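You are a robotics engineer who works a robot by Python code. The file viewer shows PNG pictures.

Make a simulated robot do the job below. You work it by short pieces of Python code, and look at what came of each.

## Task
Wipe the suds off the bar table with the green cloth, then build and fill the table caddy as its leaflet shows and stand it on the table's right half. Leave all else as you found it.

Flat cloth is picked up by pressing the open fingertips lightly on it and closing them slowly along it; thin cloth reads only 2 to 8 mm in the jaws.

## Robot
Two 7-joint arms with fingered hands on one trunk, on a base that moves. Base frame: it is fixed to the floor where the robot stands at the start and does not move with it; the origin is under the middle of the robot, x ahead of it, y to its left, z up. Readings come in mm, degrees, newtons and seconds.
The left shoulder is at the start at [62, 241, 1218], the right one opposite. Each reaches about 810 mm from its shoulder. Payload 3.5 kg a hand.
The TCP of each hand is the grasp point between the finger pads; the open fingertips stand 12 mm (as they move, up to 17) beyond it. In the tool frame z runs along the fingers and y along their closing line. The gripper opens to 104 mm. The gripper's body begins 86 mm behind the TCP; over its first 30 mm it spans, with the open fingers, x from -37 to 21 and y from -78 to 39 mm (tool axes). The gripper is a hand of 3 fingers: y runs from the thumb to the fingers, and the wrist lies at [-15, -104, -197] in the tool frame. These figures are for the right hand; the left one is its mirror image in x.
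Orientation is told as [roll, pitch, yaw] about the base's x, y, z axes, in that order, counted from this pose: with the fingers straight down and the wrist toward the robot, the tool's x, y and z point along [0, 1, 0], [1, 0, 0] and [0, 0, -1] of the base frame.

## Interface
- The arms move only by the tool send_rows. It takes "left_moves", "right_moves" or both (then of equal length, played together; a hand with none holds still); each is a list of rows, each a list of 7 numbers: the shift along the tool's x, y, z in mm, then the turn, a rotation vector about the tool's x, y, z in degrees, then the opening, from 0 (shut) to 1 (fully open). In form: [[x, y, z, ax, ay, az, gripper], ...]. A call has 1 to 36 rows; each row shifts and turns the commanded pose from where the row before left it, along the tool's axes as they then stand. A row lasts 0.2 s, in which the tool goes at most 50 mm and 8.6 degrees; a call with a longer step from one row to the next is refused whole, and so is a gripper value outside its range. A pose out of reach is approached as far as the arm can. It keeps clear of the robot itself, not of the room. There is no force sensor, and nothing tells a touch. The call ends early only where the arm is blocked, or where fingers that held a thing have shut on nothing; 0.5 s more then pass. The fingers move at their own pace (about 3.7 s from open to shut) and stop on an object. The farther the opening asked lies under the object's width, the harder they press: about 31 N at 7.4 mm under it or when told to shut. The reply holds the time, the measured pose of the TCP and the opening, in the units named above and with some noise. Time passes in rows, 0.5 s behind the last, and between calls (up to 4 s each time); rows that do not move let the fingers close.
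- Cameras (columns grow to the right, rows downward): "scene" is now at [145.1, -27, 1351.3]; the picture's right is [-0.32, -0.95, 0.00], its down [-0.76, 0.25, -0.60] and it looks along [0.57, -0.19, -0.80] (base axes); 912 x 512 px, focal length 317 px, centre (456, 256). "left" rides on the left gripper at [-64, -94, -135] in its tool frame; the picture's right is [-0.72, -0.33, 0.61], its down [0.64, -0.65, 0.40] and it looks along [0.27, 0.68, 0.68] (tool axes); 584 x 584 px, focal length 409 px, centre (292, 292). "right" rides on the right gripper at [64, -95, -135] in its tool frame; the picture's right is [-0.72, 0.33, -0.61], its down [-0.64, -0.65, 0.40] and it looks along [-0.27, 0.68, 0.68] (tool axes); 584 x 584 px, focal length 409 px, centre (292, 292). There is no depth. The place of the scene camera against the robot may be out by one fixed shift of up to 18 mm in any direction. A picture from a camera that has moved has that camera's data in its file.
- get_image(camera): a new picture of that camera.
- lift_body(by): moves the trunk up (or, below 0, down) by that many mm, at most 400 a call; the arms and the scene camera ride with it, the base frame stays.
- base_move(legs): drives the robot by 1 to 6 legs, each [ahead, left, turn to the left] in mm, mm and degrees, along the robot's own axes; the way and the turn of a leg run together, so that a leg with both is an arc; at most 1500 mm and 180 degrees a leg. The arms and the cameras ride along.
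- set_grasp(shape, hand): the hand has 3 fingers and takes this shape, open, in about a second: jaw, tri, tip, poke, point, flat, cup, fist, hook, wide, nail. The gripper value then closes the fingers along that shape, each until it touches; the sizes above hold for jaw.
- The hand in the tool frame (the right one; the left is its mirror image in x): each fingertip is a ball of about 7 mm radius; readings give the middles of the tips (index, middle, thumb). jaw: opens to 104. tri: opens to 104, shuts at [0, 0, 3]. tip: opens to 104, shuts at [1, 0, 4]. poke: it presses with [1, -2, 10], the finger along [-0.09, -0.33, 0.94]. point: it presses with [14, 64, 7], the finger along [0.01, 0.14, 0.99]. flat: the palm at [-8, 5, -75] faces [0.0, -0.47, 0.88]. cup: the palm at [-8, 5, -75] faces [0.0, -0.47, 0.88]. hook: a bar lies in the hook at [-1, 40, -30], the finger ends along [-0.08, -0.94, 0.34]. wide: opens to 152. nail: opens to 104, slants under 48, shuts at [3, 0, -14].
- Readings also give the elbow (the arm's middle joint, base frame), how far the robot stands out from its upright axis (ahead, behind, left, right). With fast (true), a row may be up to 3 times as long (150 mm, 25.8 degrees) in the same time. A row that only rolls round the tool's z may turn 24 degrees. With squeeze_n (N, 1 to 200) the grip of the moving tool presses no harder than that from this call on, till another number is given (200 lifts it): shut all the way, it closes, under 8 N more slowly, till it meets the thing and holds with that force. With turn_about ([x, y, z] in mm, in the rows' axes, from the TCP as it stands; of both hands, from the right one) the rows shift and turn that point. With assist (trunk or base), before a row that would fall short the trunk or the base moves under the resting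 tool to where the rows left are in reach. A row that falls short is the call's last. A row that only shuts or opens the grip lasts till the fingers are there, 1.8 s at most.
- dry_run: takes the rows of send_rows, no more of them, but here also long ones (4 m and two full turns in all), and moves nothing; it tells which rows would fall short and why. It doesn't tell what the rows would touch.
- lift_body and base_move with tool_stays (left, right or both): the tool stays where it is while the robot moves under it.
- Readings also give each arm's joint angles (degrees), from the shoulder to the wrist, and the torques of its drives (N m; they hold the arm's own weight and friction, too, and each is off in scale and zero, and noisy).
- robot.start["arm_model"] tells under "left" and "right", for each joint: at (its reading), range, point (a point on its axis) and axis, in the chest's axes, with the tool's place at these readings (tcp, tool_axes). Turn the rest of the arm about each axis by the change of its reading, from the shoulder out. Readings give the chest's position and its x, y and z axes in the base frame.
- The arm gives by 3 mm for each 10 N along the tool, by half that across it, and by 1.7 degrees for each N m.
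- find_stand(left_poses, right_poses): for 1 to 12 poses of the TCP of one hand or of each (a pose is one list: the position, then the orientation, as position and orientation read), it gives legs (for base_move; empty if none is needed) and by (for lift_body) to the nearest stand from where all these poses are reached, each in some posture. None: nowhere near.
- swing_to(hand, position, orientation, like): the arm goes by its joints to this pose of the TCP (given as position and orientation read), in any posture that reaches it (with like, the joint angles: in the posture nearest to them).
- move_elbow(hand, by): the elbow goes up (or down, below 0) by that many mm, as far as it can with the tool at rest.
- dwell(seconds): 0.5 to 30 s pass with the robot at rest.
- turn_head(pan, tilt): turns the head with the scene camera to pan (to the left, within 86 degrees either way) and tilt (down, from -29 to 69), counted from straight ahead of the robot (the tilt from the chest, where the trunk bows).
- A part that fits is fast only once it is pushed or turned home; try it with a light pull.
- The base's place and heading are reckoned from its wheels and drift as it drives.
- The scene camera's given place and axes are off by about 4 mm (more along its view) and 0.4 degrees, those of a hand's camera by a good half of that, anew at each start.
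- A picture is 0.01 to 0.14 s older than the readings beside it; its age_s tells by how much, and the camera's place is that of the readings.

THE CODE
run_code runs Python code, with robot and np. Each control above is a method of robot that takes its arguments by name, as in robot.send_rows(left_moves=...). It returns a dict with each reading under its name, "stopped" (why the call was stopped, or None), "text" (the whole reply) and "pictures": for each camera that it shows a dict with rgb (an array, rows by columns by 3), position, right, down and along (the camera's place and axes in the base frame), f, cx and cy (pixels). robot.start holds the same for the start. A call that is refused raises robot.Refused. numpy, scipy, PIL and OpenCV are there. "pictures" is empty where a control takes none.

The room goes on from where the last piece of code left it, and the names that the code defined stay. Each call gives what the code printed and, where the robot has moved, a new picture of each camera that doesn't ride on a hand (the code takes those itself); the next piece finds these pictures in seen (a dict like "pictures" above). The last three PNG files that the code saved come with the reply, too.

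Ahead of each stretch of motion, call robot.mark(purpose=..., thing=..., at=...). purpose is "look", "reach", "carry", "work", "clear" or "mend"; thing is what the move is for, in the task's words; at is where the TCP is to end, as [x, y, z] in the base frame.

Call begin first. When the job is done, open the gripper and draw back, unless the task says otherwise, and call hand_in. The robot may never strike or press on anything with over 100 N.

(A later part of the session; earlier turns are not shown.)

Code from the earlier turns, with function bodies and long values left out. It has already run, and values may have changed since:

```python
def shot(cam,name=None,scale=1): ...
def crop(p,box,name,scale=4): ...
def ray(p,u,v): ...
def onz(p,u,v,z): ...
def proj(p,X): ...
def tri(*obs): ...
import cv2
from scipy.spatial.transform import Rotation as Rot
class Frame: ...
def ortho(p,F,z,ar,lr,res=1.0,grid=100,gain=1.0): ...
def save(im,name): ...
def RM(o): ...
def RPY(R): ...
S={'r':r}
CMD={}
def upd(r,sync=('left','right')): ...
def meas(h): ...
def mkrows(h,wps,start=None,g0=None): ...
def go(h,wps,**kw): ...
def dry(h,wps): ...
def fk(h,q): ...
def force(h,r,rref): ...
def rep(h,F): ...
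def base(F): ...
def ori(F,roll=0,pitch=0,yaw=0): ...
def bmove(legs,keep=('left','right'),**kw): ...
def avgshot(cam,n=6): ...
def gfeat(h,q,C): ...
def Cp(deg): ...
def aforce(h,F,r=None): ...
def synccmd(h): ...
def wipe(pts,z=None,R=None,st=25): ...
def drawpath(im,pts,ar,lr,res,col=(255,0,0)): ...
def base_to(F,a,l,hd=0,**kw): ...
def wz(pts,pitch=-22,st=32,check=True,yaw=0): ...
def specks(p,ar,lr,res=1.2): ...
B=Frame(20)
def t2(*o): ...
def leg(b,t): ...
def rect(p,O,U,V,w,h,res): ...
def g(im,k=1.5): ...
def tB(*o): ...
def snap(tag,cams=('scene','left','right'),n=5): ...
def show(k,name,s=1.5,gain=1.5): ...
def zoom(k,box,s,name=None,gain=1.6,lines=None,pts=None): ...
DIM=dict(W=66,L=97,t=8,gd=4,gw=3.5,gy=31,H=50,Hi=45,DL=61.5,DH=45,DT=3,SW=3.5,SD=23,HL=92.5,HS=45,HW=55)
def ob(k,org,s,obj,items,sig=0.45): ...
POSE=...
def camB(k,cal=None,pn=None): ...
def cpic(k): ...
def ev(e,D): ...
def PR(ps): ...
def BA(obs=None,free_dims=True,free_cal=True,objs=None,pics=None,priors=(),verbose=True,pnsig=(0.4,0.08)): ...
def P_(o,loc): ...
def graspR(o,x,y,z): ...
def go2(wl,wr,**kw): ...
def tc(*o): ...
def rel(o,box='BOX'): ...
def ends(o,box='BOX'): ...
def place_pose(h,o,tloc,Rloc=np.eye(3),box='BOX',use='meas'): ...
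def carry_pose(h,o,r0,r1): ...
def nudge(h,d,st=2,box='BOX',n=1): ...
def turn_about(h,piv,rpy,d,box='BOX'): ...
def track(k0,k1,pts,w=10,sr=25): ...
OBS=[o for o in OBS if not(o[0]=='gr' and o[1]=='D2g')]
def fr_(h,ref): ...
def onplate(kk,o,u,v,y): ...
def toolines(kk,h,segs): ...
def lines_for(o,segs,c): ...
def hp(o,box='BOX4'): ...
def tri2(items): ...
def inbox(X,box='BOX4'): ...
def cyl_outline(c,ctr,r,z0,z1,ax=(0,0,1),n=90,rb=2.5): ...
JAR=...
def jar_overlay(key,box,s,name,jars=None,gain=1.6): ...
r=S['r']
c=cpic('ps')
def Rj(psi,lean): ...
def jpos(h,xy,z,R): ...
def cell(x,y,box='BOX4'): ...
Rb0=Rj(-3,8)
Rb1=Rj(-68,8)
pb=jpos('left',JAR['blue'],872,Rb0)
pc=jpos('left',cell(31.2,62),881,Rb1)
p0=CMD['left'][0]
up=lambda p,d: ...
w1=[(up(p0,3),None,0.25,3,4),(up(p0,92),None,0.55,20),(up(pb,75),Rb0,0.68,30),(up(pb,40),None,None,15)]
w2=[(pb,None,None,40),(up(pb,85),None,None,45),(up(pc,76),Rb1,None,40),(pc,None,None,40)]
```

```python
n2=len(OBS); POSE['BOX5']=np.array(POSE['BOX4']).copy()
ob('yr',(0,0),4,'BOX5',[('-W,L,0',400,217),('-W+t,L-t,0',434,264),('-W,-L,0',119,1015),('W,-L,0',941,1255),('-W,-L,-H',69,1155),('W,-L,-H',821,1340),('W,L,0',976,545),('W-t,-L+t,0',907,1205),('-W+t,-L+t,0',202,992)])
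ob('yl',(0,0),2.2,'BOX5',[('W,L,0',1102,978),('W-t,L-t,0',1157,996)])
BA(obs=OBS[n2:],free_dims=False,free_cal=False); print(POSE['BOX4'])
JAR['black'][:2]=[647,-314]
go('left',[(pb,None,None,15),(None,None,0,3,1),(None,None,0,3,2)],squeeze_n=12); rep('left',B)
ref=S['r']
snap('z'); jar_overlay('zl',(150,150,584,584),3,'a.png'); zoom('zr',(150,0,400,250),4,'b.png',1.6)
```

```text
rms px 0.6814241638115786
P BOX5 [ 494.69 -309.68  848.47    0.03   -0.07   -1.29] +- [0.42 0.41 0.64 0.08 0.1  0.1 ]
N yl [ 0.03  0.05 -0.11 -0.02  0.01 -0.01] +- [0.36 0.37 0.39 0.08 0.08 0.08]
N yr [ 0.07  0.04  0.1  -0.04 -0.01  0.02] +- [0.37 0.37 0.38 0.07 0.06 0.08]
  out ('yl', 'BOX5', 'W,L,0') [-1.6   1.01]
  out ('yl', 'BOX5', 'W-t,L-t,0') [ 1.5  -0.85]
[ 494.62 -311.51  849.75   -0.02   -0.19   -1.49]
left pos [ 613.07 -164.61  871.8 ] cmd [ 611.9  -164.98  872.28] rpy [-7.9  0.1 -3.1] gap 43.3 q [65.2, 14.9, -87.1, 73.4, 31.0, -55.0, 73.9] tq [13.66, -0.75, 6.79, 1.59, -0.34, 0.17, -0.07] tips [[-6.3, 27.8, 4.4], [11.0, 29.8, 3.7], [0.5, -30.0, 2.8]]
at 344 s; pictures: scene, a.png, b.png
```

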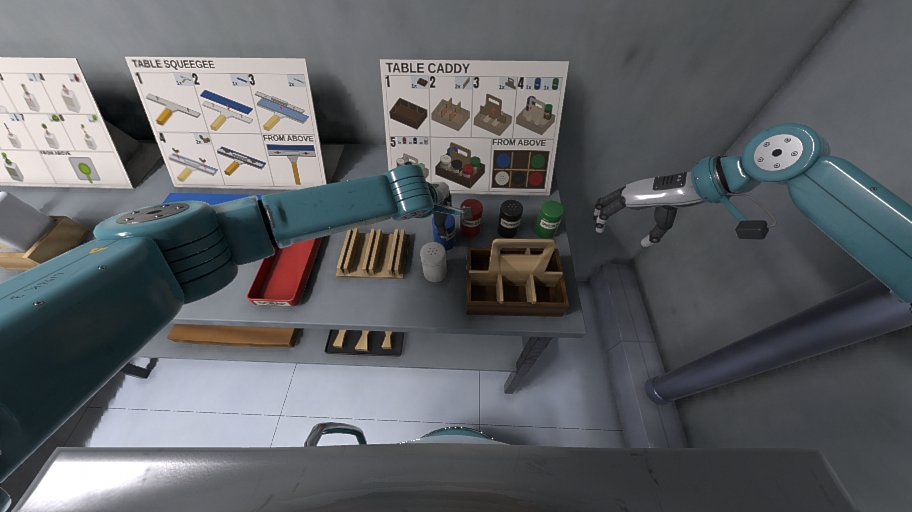

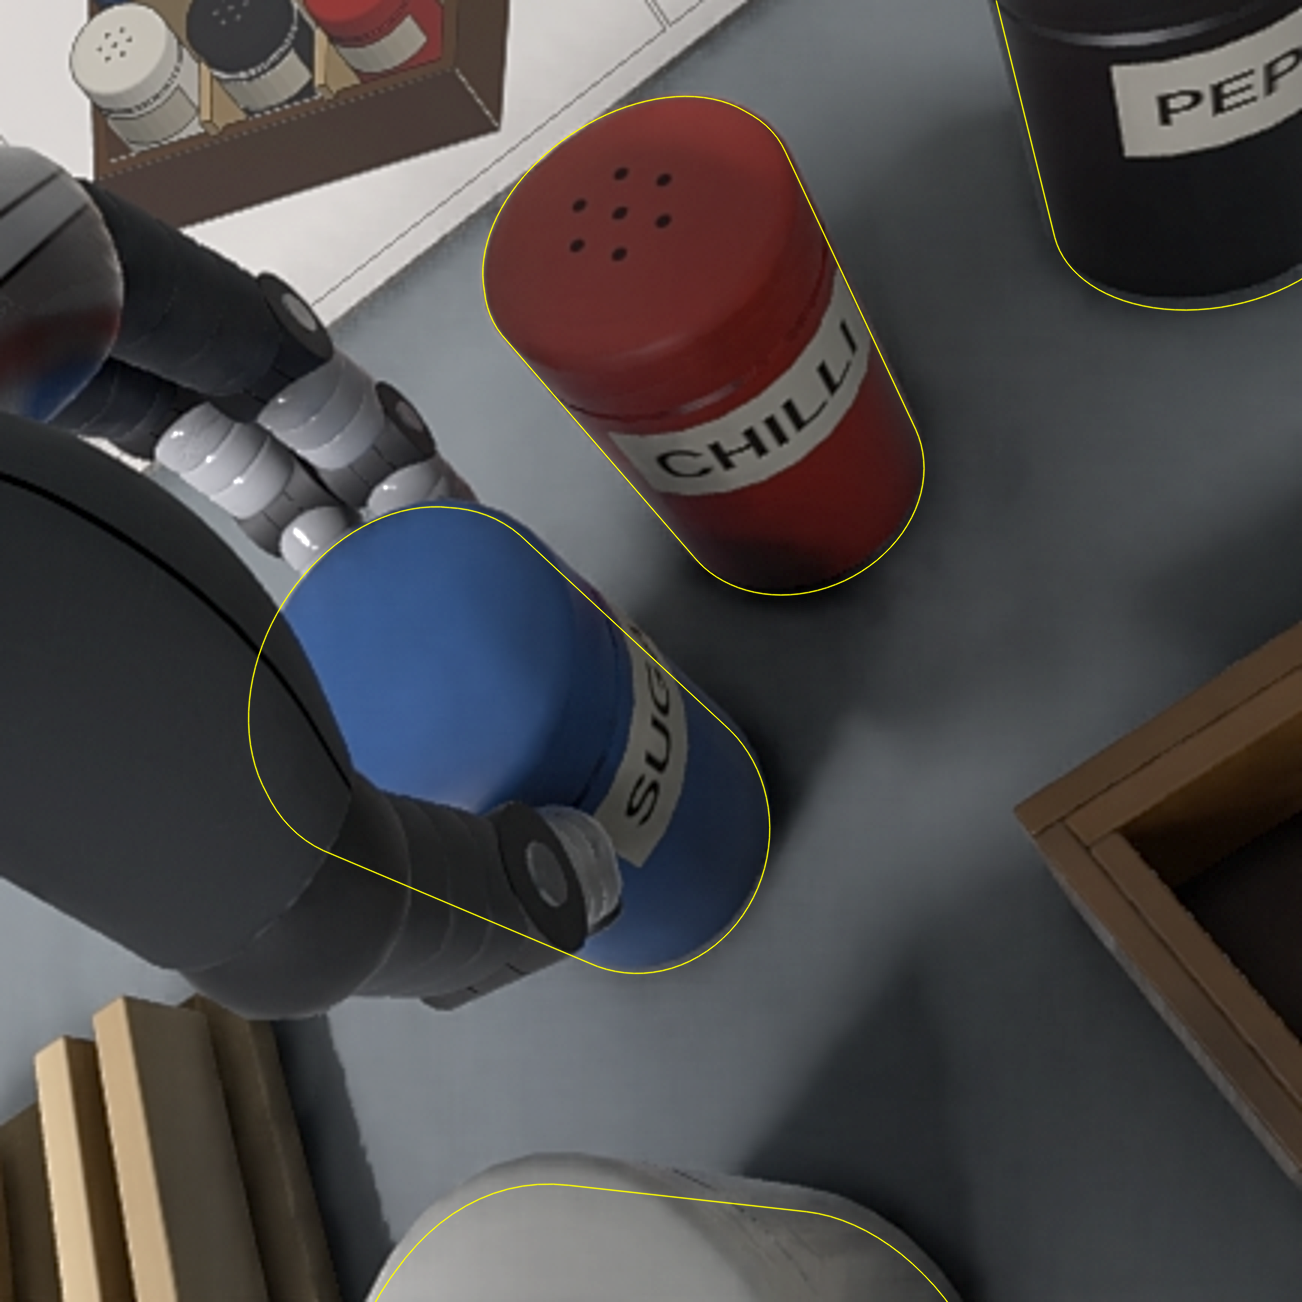

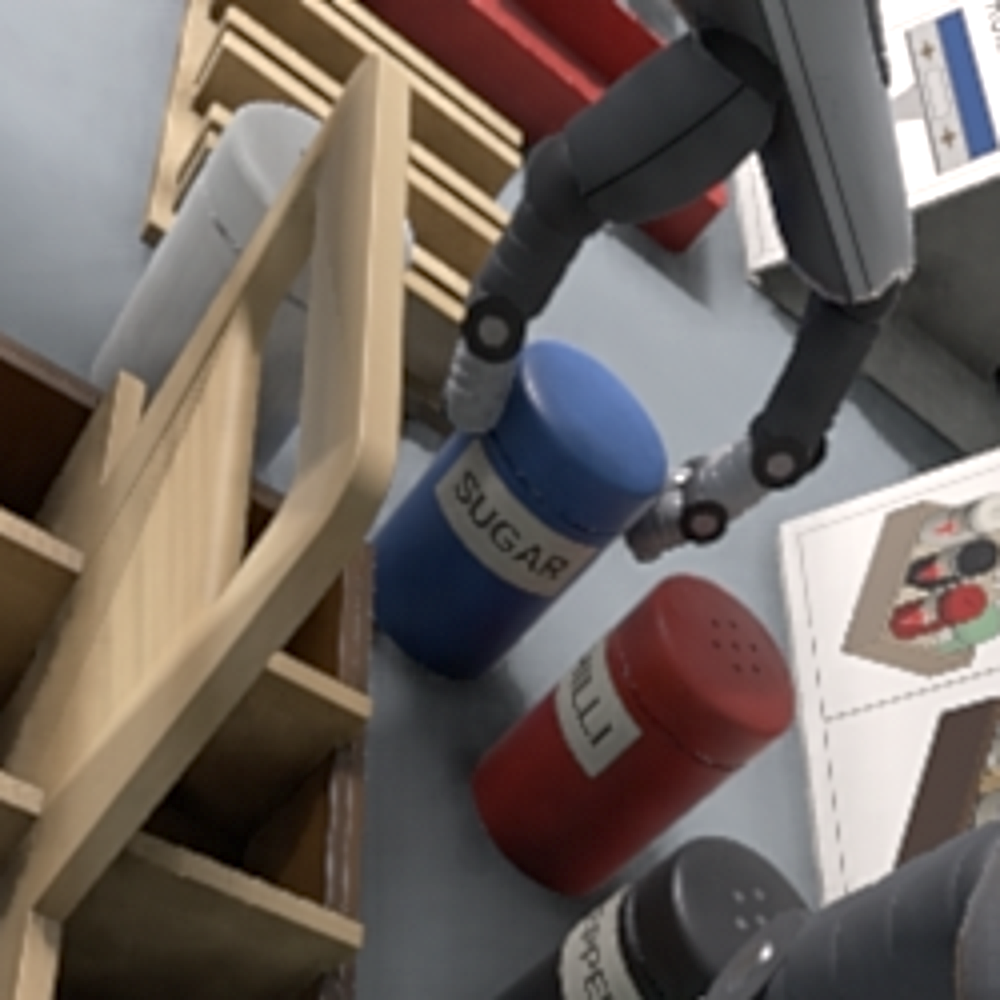

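```python
POSE['BOX5'][2]=849.7
pc=jpos('left',cell(31.2,62,'BOX5'),881,Rb1)
robot.mark(purpose='carry',thing='blue sugar jar',at=[float(x) for x in pc])
go('left',[(up(pb,10),None,None,5),(up(pb,76),None,None,17),(up(pc,66),Rb1,None,15),(up(pc,58),None,None,8)]); rep('left',B); print(B.l(force('left',S['r'],ref)))
snap('A2'); 
JT={'blue':[*cell(31.2,62,'BOX5'),24.3,810+58,894+58]}
def box_lines(box):
    L=[]
    for a,b in [('W,L,0','-W,L,0'),('W,L,0','W,-L,0'),('-W,L,0','-W,-L,0'),('W,-L,0','-W,-L,0'),('W-t,L-t,0','-W+t,L-t,0'),('W-t,L-t,0','W-t,-L+t,0'),('-W+t,L-t,0','-W+t,-L+t,0'),('W-t,-L+t,0','-W+t,-L+t,0')]:
        L.append((P_(box,ev(a,DIM)),P_(box,ev(b,DIM)),(0,255,255)))
    return L
def jar_overlay(key,box,s,name,jars=None,gain=1.6,bx=None):
    c=cpic(key); im=zoom(c,box,s,None,gain,lines=box_lines(bx) if bx else None)
    for n_,j in (jars or JAR).items():
        h=cyl_outline(c,j[:2],j[2],j[3],j[4],ax=(j[5],j[6],1) if len(j)>5 else (0,0,1)); cv2.polylines(im,[(((h-box[:2])*s-0.5)*16).astype(np.int32)],True,(255,255,0),1,cv2.LINE_AA,4)
    save(im,name)
jar_overlay('A2l',(150,150,584,584),3,'a.png',JT,bx='BOX5'); jar_overlay('A2r',(100,0,400,300),4,'b.png',JT,bx='BOX5'); jar_overlay('A2s',(400,170,620,330),6,'c.png',JT,bx='BOX5')
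```

```text
left pos [ 525.2  -248.73  939.9 ] cmd [ 525.44 -249.14  939.28] rpy [ -8.2   0.3 -68.1] gap 42.8 q [73.5, 13.1, -86.8, 75.0, 84.3, -47.8, -9.0] tq [14.07, -1.41, 8.28, 1.8, 0.18, 0.44, -0.01] tips [[-6.3, 27.8, 4.4], [11.0, 29.8, 3.7], [1.2, -30.0, 3.1]]
[ 1.1   0.62 -2.92]
at 347 s; pictures: scene, a.png, b.png, c.png
```

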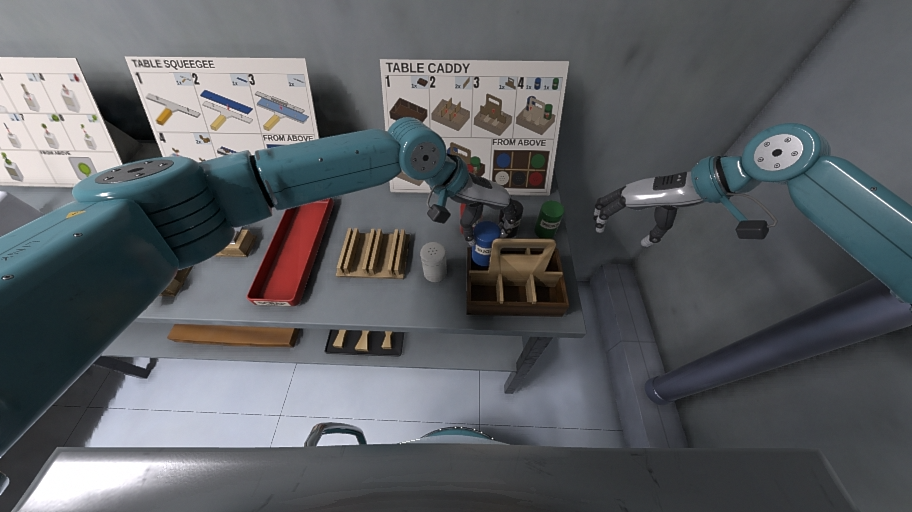

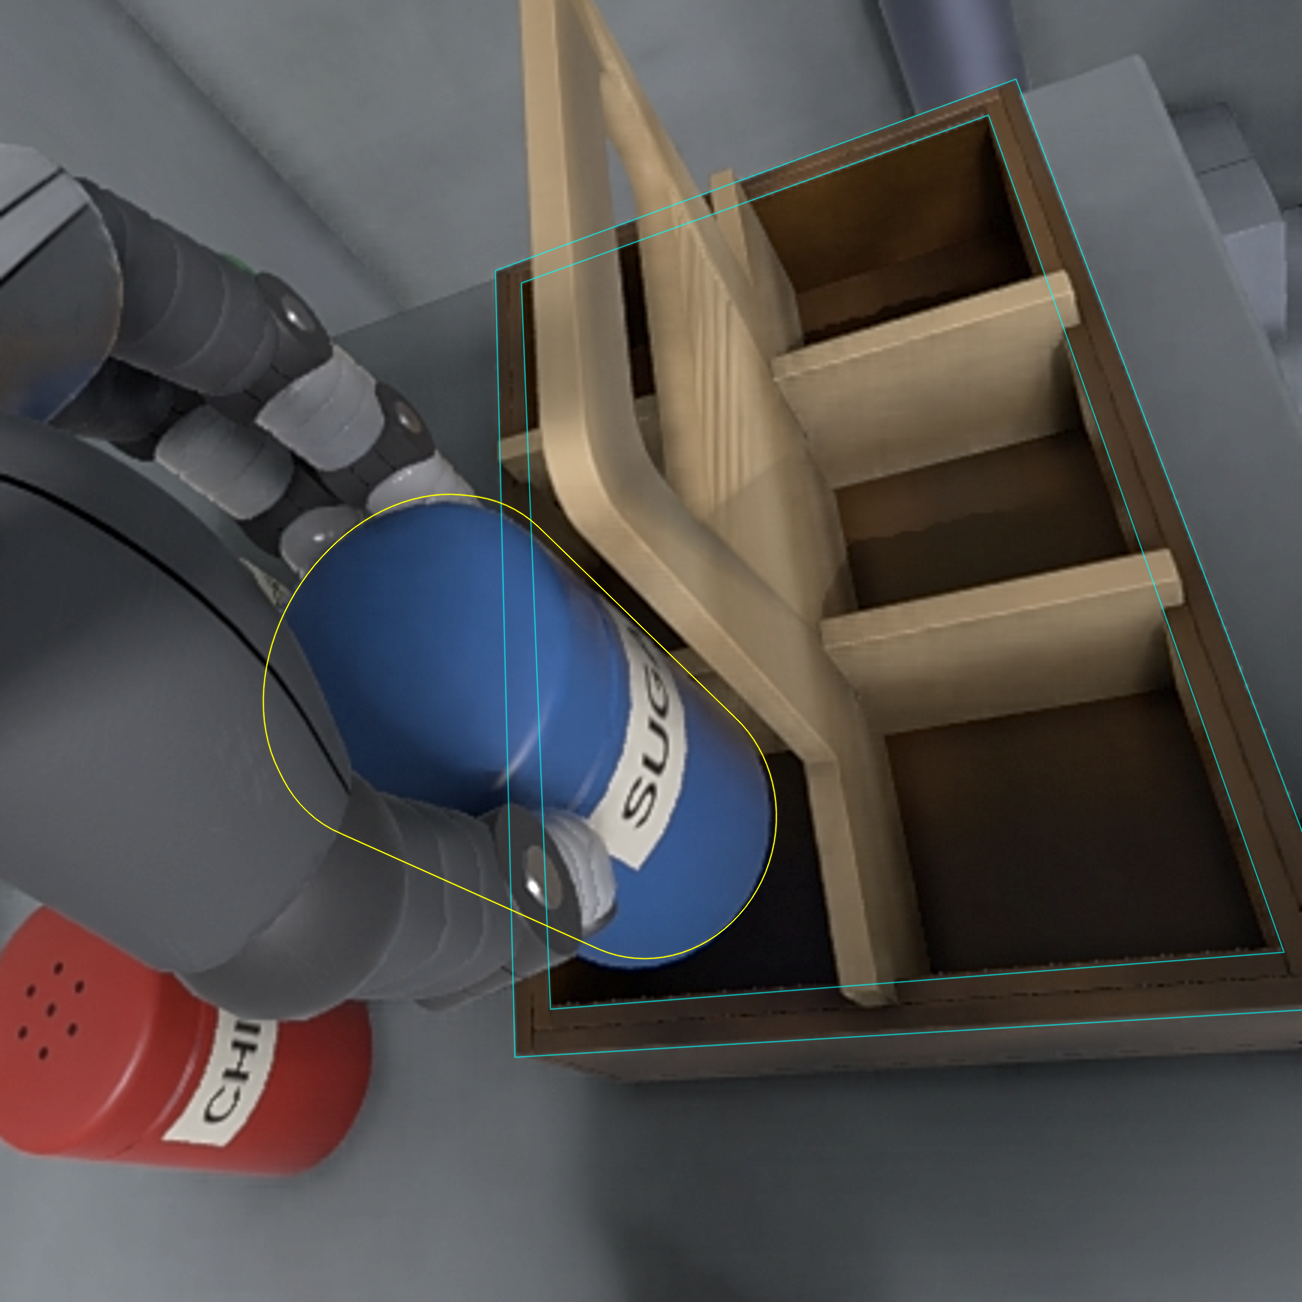

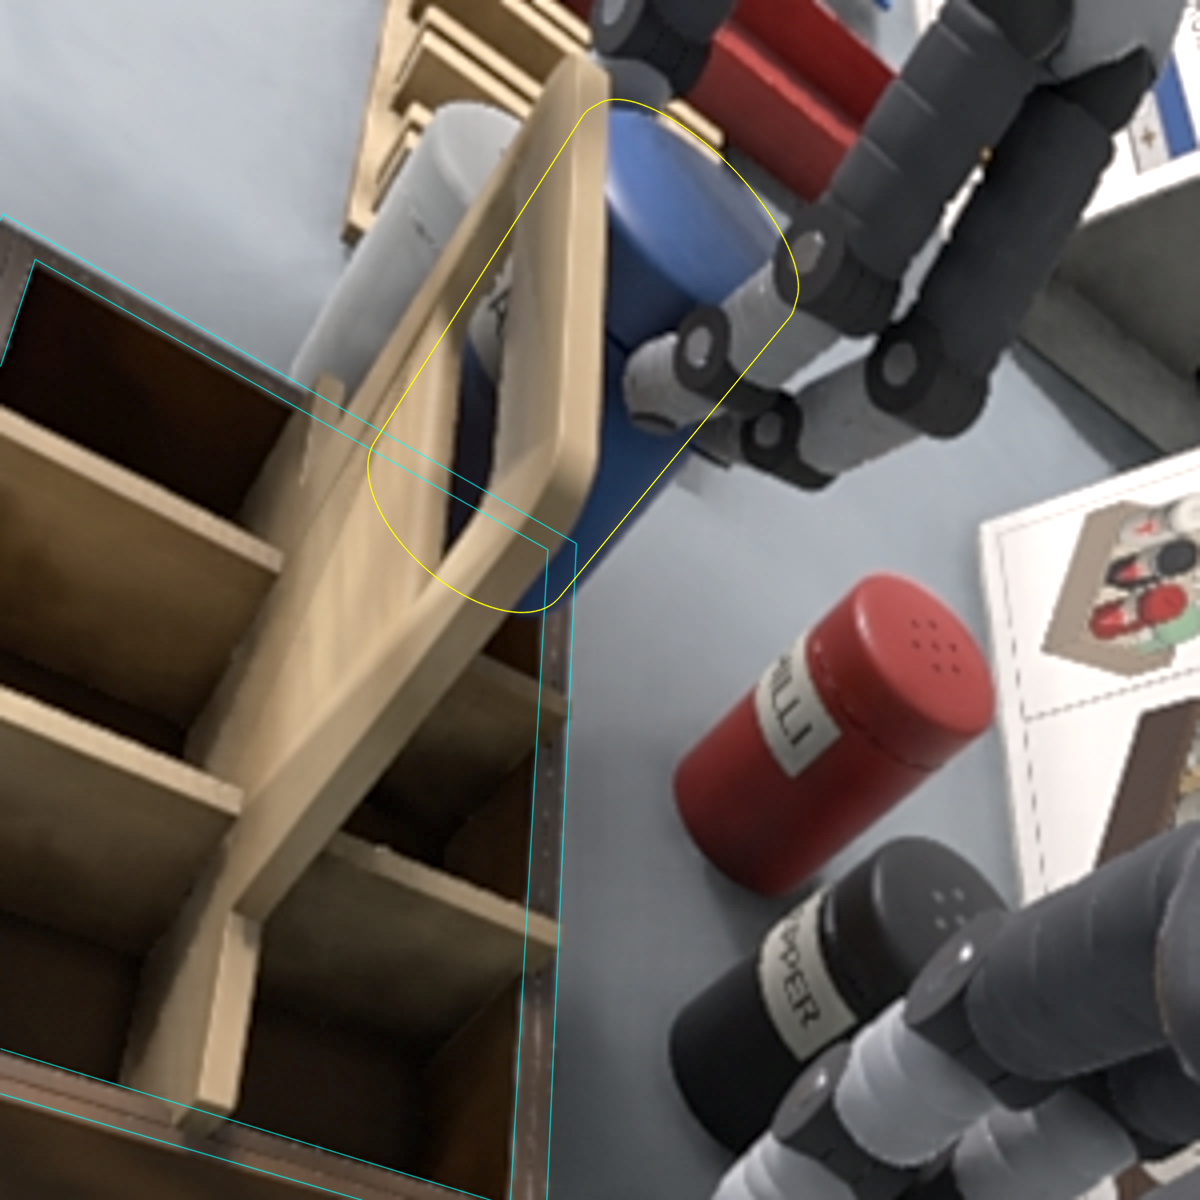

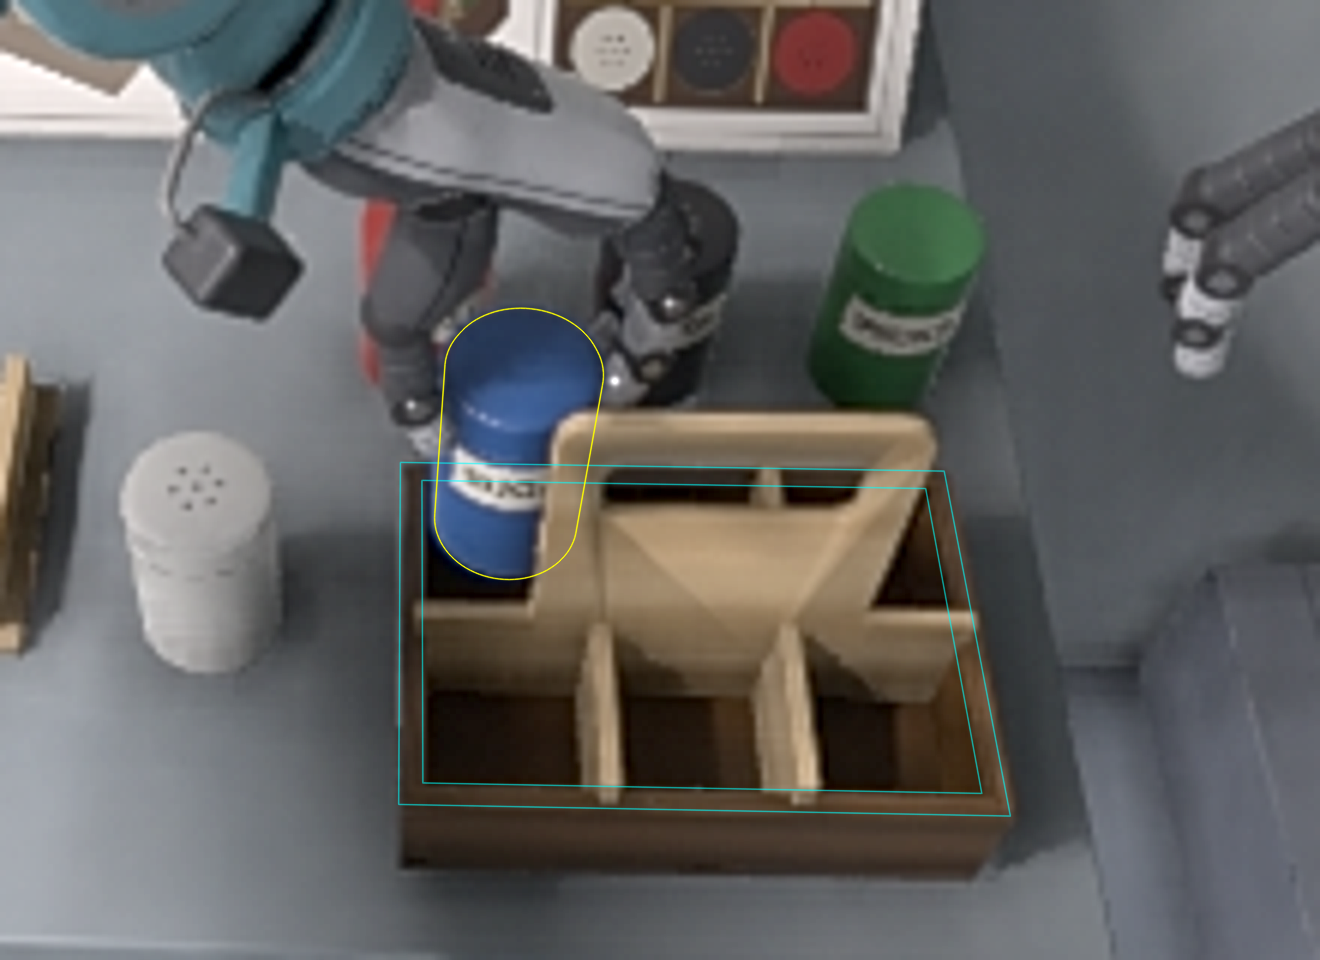

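```python
ref=S['r']
p,R=CMD['left']; d=B.w(np.array([-1.3,-0.8,0]))
go('left',[(up(p+d,-5),None,None,6),(up(p+d,-26),None,None,7)]); f=fr_('left',ref)
if f[2]<3:
    go('left',[(up(p+d,-52),None,None,9),(up(p+d,-58.5),None,None,3.3)]); f=fr_('left',ref)
snap('B2'); JT={'blue':[*cell(31.2,62,'BOX5'),24.3,809.7,893.7]}
jar_overlay('B2l',(150,150,584,584),3,'a.png',JT,bx='BOX5'); jar_overlay('B2r',(100,0,400,300),4,'b.png',JT,bx='BOX5')
```

```text
[ 525.22 -250.44  913.8 ] [ 524.14 -249.94  913.28] F [0.23 0.26 0.64] [[-6.3, 27.8, 4.4], [11.0, 29.8, 3.7], [1.2, -30.0, 3.1]]
[ 524.01 -250.85  880.3 ] [ 524.14 -249.94  880.78] F [0.25 0.93 1.46] [[-6.3, 27.8, 4.4], [11.0, 29.8, 3.7], [-0.1, -30.5, 1.9]]
at 350 s; pictures: scene, a.png, b.png
```

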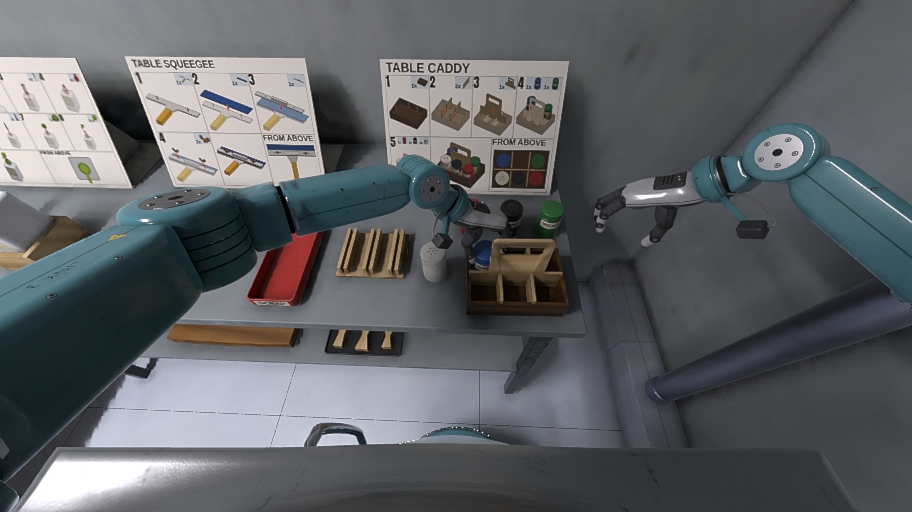

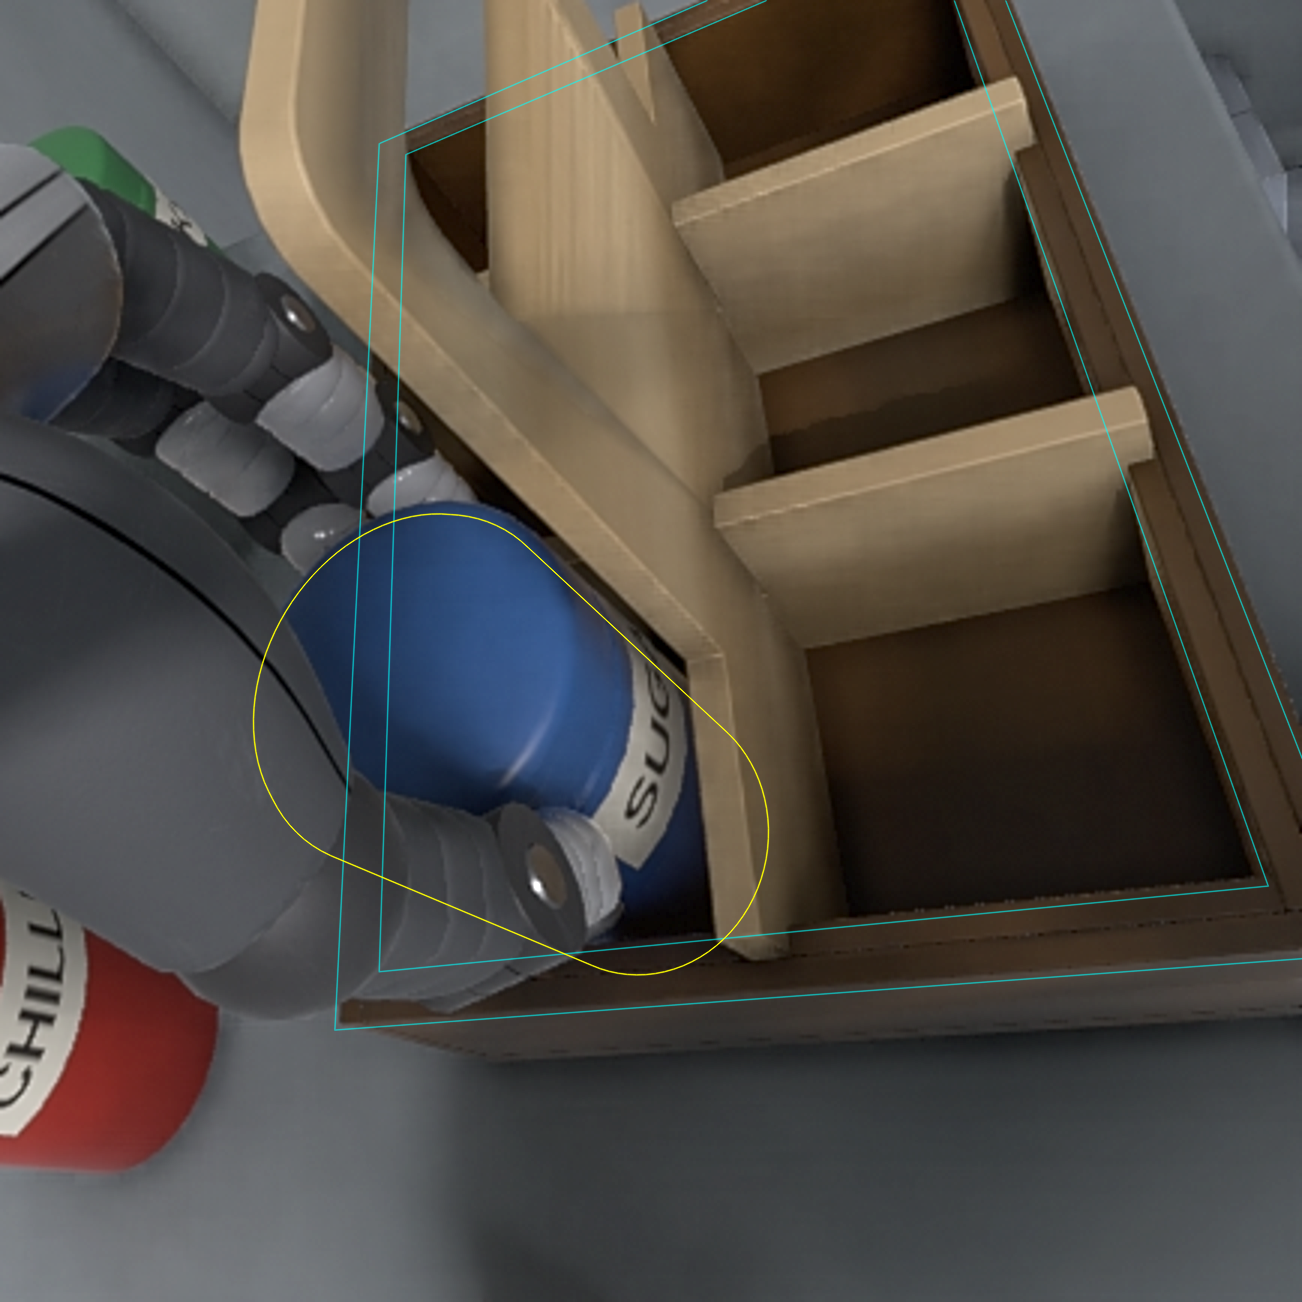

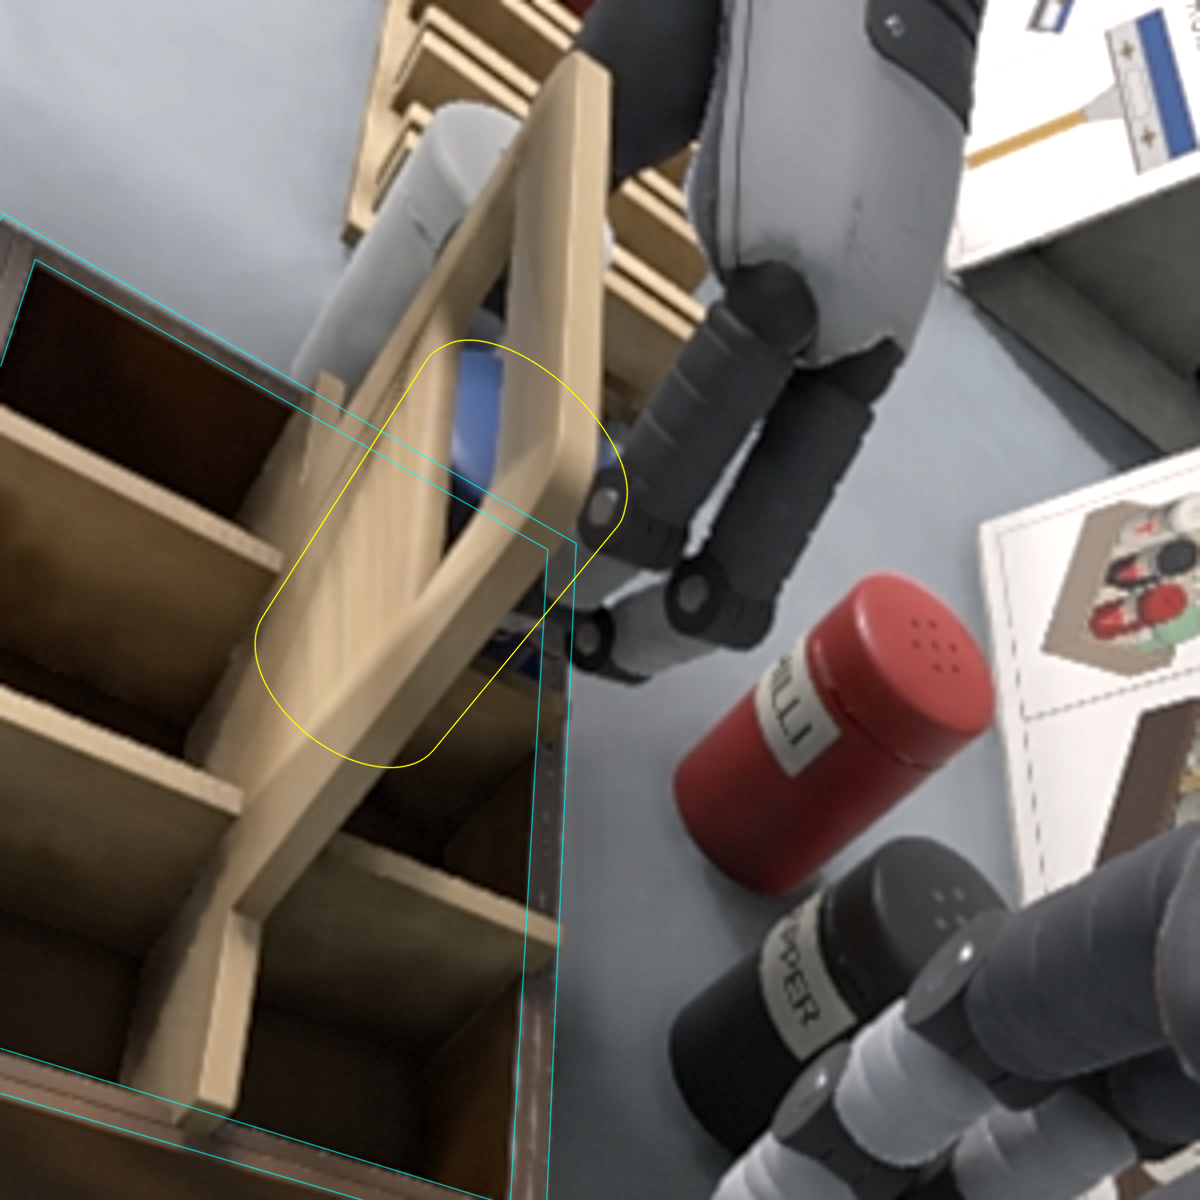

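```python
Rg0=Rj(45,-8); Rg1=Rj(68,-8)
pg=jpos('right',JAR['green'],872,Rg0); pgc=jpos('right',cell(31.2,-62.3,'BOX5'),881,Rg1)
print(dry('right',[(up(pg,75),Rg0,0.68,30),(pg,None,None,40),(up(pg,76),None,None,40),(up(pgc,66),Rg1,None,40),(pgc,None,None,40)])[:200])
Rr0=Rj(-70,-15); Rr1=Rj(-45,-15)
pr_=jpos('left',JAR['red'],872,Rr0); prc=jpos('left',cell(-31.5,-62.3,'BOX5'),881,Rr1)
p=CMD['left'][0]; pw=B.w(np.array([605,-115,965.]))
t=dry('left',[(up(p,50),None,None,45),(pw,Rr0,None,45),(up(pr_,60),None,None,45),(pr_,None,None,45),(up(pr_,190),None,None,48),(up(prc,180),Rr1,None,48),(prc,None,None,48)]); print(t[:400])
```

```text
every row is in reach
right fingertips at the last pose, as now bent (base frame): [[613.0, -131.0, 878.0], [630.0, -132.0, 876.0], [617.0, -211.0, 878.0]]
every row is in reach
left fingertips at the last pose, as now bent (base frame): [[583.0, -208.0, 875.0], [592.0, -194.0, 880.0], [533.0, -179.0, 878.0]]
at 350 s; pictures: scene
```

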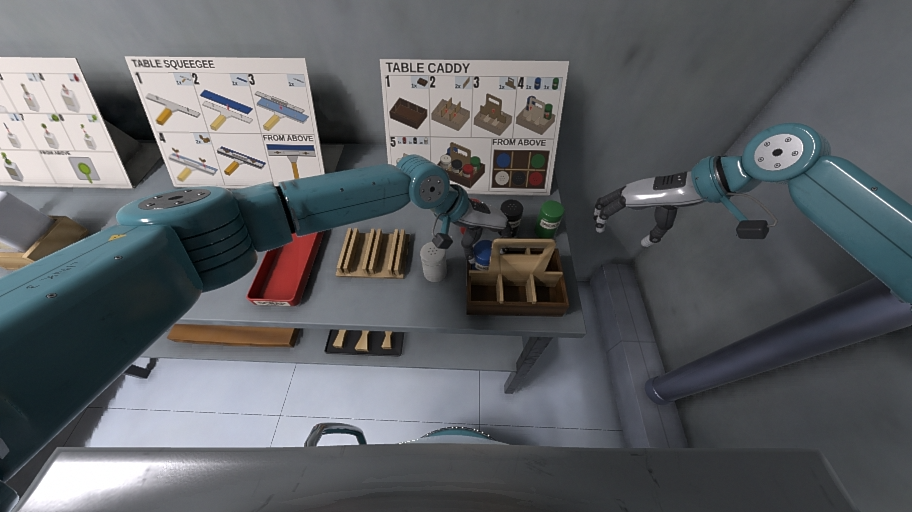

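```python
robot.mark(purpose='clear',thing='blue sugar jar',at=[float(x) for x in pw])
go('left',[(None,None,0.62,3,1),(up(p,50),None,0.68,14)])
robot.mark(purpose='reach',thing='green picks jar',at=[float(x) for x in pg])
go2([(pw,Rr0,None,24)],[(up(pg,72),Rg0,0.68,27),(up(pg,45),None,None,14)]); rep('left',B); rep('right',B)
snap('C2'); JAR['blue']=JT['blue']
jar_overlay('C2l',(0,0,584,584),2,'a.png',bx='BOX5'); jar_overlay('C2r',(0,0,584,584),2.2,'b.png',bx='BOX5')
```

```text
left pos [ 605.55 -113.35  964.1 ] cmd [ 605. -115.  965.] rpy [ 15.    0.1 -70. ] gap 71.4 q [78.9, 30.6, -89.8, 85.5, 72.9, -42.2, -17.1] tq [13.79, -0.22, 8.4, 0.83, 0.0, 0.31, 0.01] tips [[-6.1, 41.8, 3.4], [10.8, 41.7, 4.1], [0.2, -42.8, 3.0]]
right pos [ 643.94 -402.3   917.6 ] cmd [ 643.1  -403.6   917.28] rpy [ 7.9  0.  45.1] gap 71.4 q [56.3, 28.3, -43.1, 56.1, 75.9, -63.2, -35.1] tq [13.39, 2.09, 4.25, 2.88, 0.49, 0.5, -0.03] tips [[6.1, 42.1, 3.9], [-11.4, 41.9, 4.2], [0.5, -42.8, 2.9]]
at 354 s; pictures: scene, a.png, b.png
```

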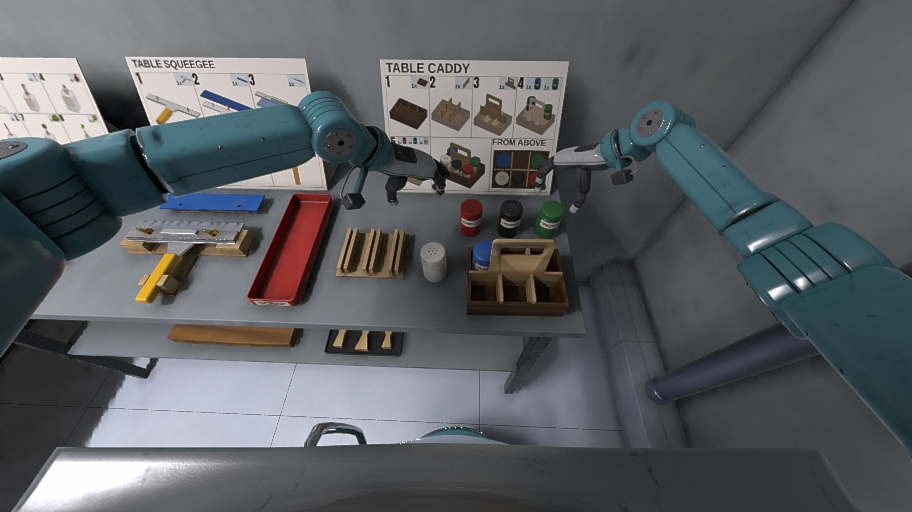

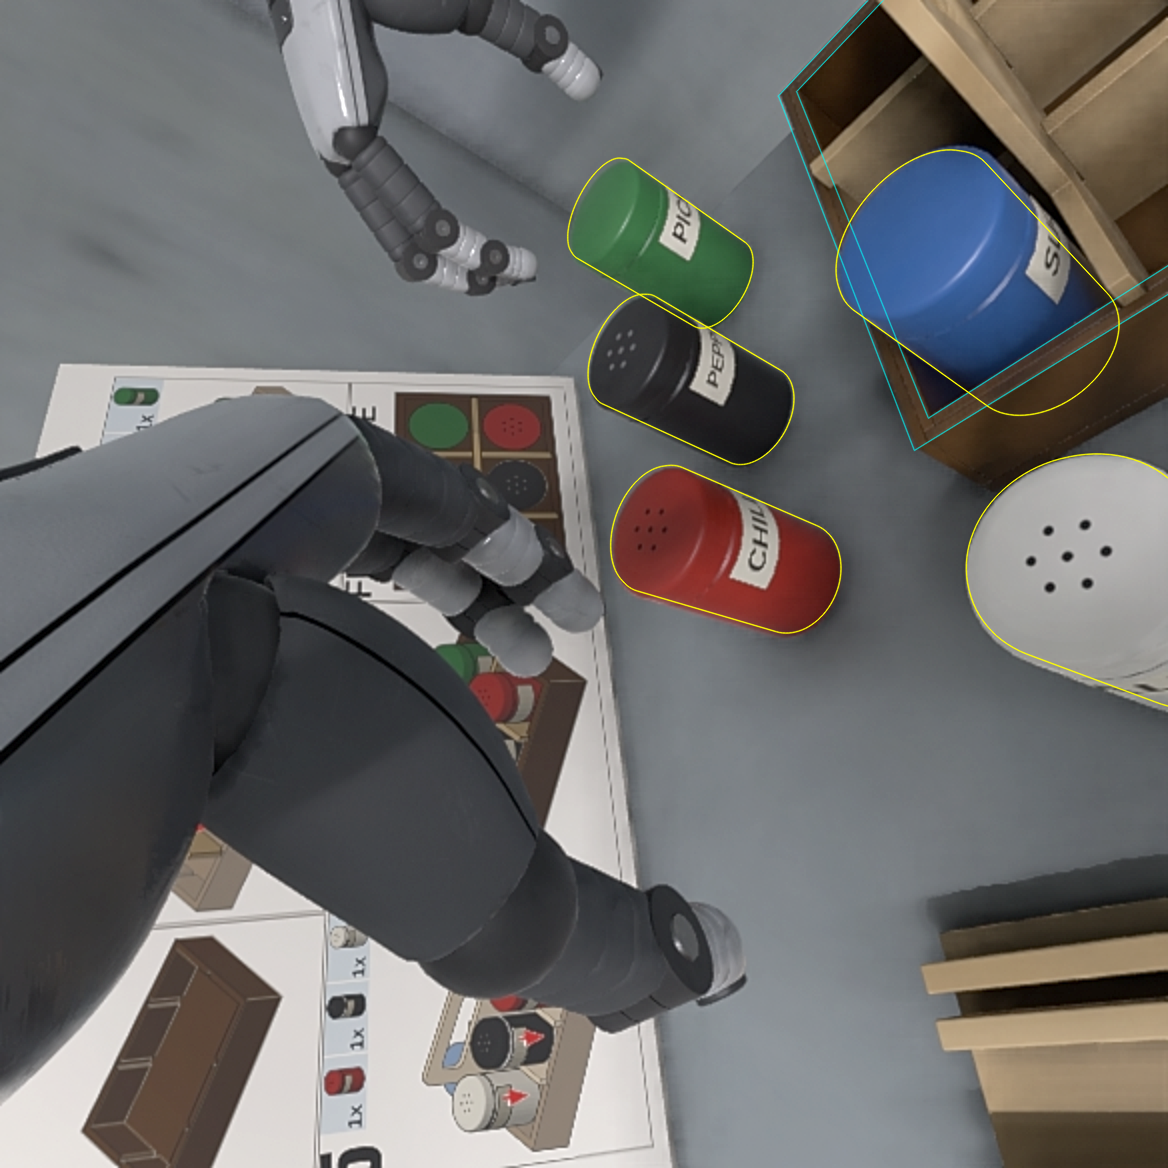

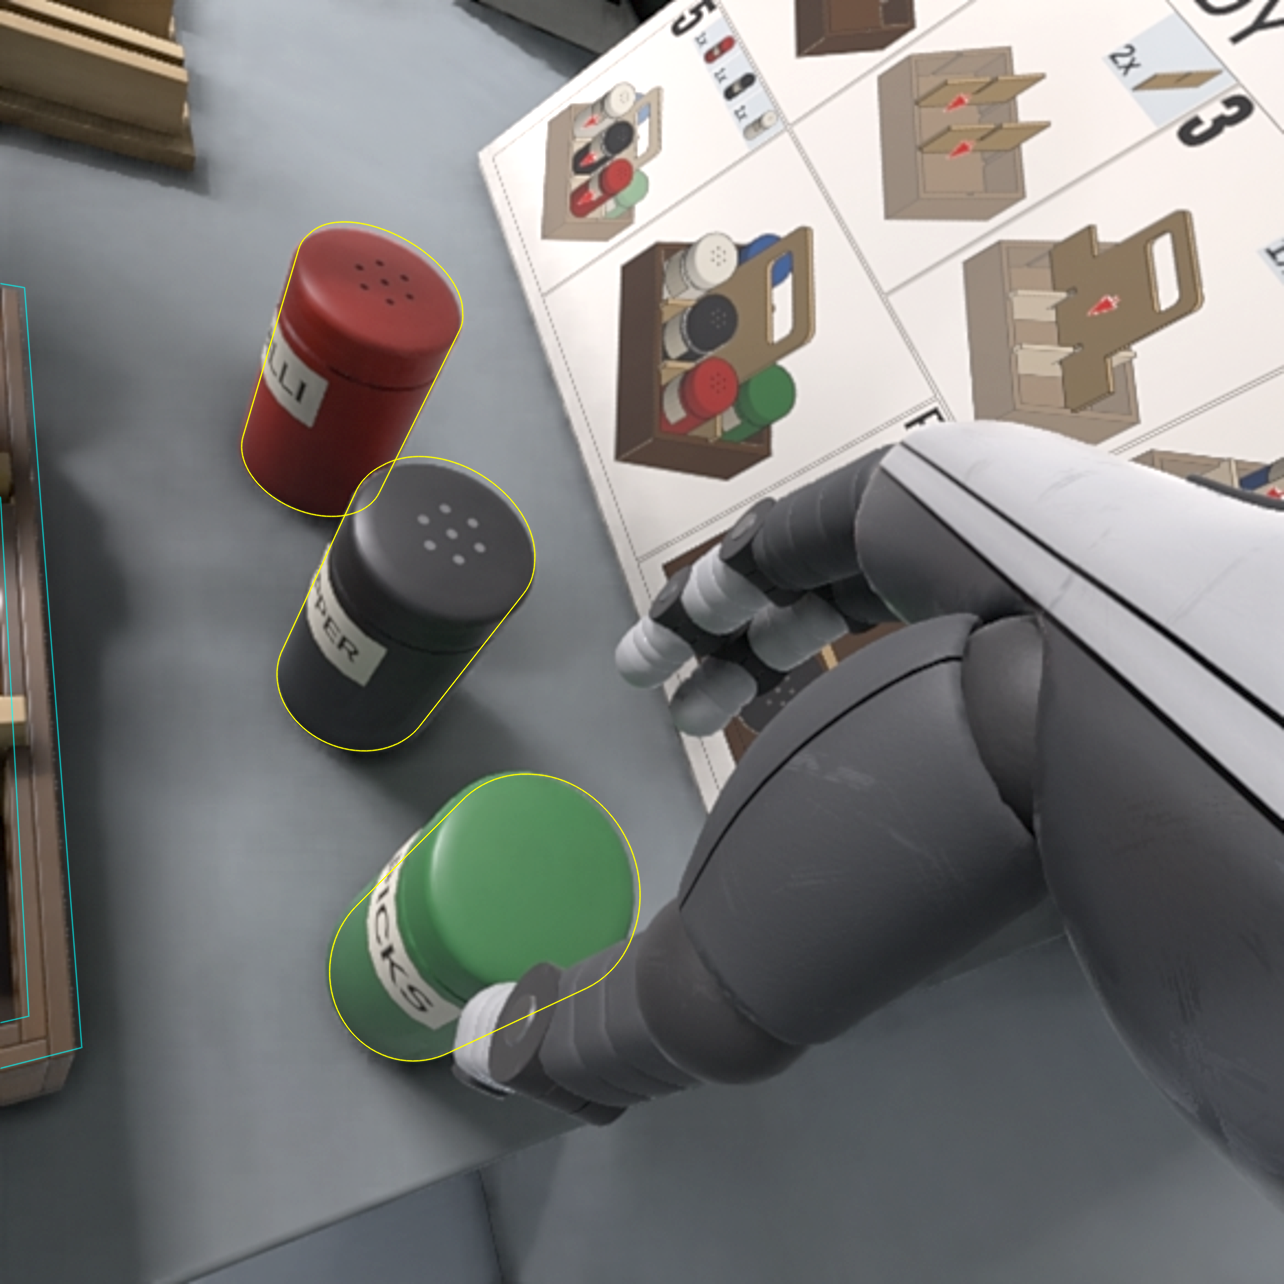

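```python
pg=jpos('right',[643.7,-404.7],872,Rg0)
go('right',[(pg,None,None,15),(None,None,0,3,1),(None,None,0,3,2)],squeeze_n=12); rep('right',B)
gap=S['r']['right_finger_gap']
if 40<gap<47:
    robot.mark(purpose='carry',thing='green picks jar',at=[float(x) for x in pgc])
    go('right',[(up(pg,10),None,None,5),(up(pg,76),None,None,17),(up(pgc,66),Rg1,None,17),(up(pgc,58),None,None,8)]); rep('right',B)
snap('D2'); JT={'green':[*cell(31.2,-62.3,'BOX5'),24.3,810+58,894+58]}
jar_overlay('D2l',(284,0,584,250),4,'a.png',JT,bx='BOX5'); jar_overlay('D2r',(0,150,434,584),3,'b.png',JT,bx='BOX5'); jar_overlay('D2s',(400,170,620,330),6,'c.png',JT,bx='BOX5')
```

```text
right pos [ 643.27 -403.55  870.7 ] cmd [ 642.3  -403.3   872.28] rpy [ 7.9 -0.1 45.1] gap 41.6 q [54.5, 24.5, -42.5, 47.3, 76.6, -58.9, -42.7] tq [13.32, 2.16, 3.66, 2.76, 0.52, 0.31, -0.06] tips [[6.4, 25.1, 4.1], [-11.0, 25.7, 4.2], [0.0, -34.0, 2.6]]
right pos [ 522.49 -372.25  939.3 ] cmd [ 522.64 -371.92  939.28] rpy [ 7.9  0.1 67.9] gap 41.4 q [46.0, 40.3, -43.5, 88.3, 82.7, -72.3, -37.0] tq [10.92, 3.22, 5.42, 2.48, 0.55, 0.44, 0.02] tips [[6.4, 25.1, 4.1], [-12.0, 25.5, 3.6], [-1.2, -34.3, 3.1]]
at 361 s; pictures: scene, a.png, b.png, c.png
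```

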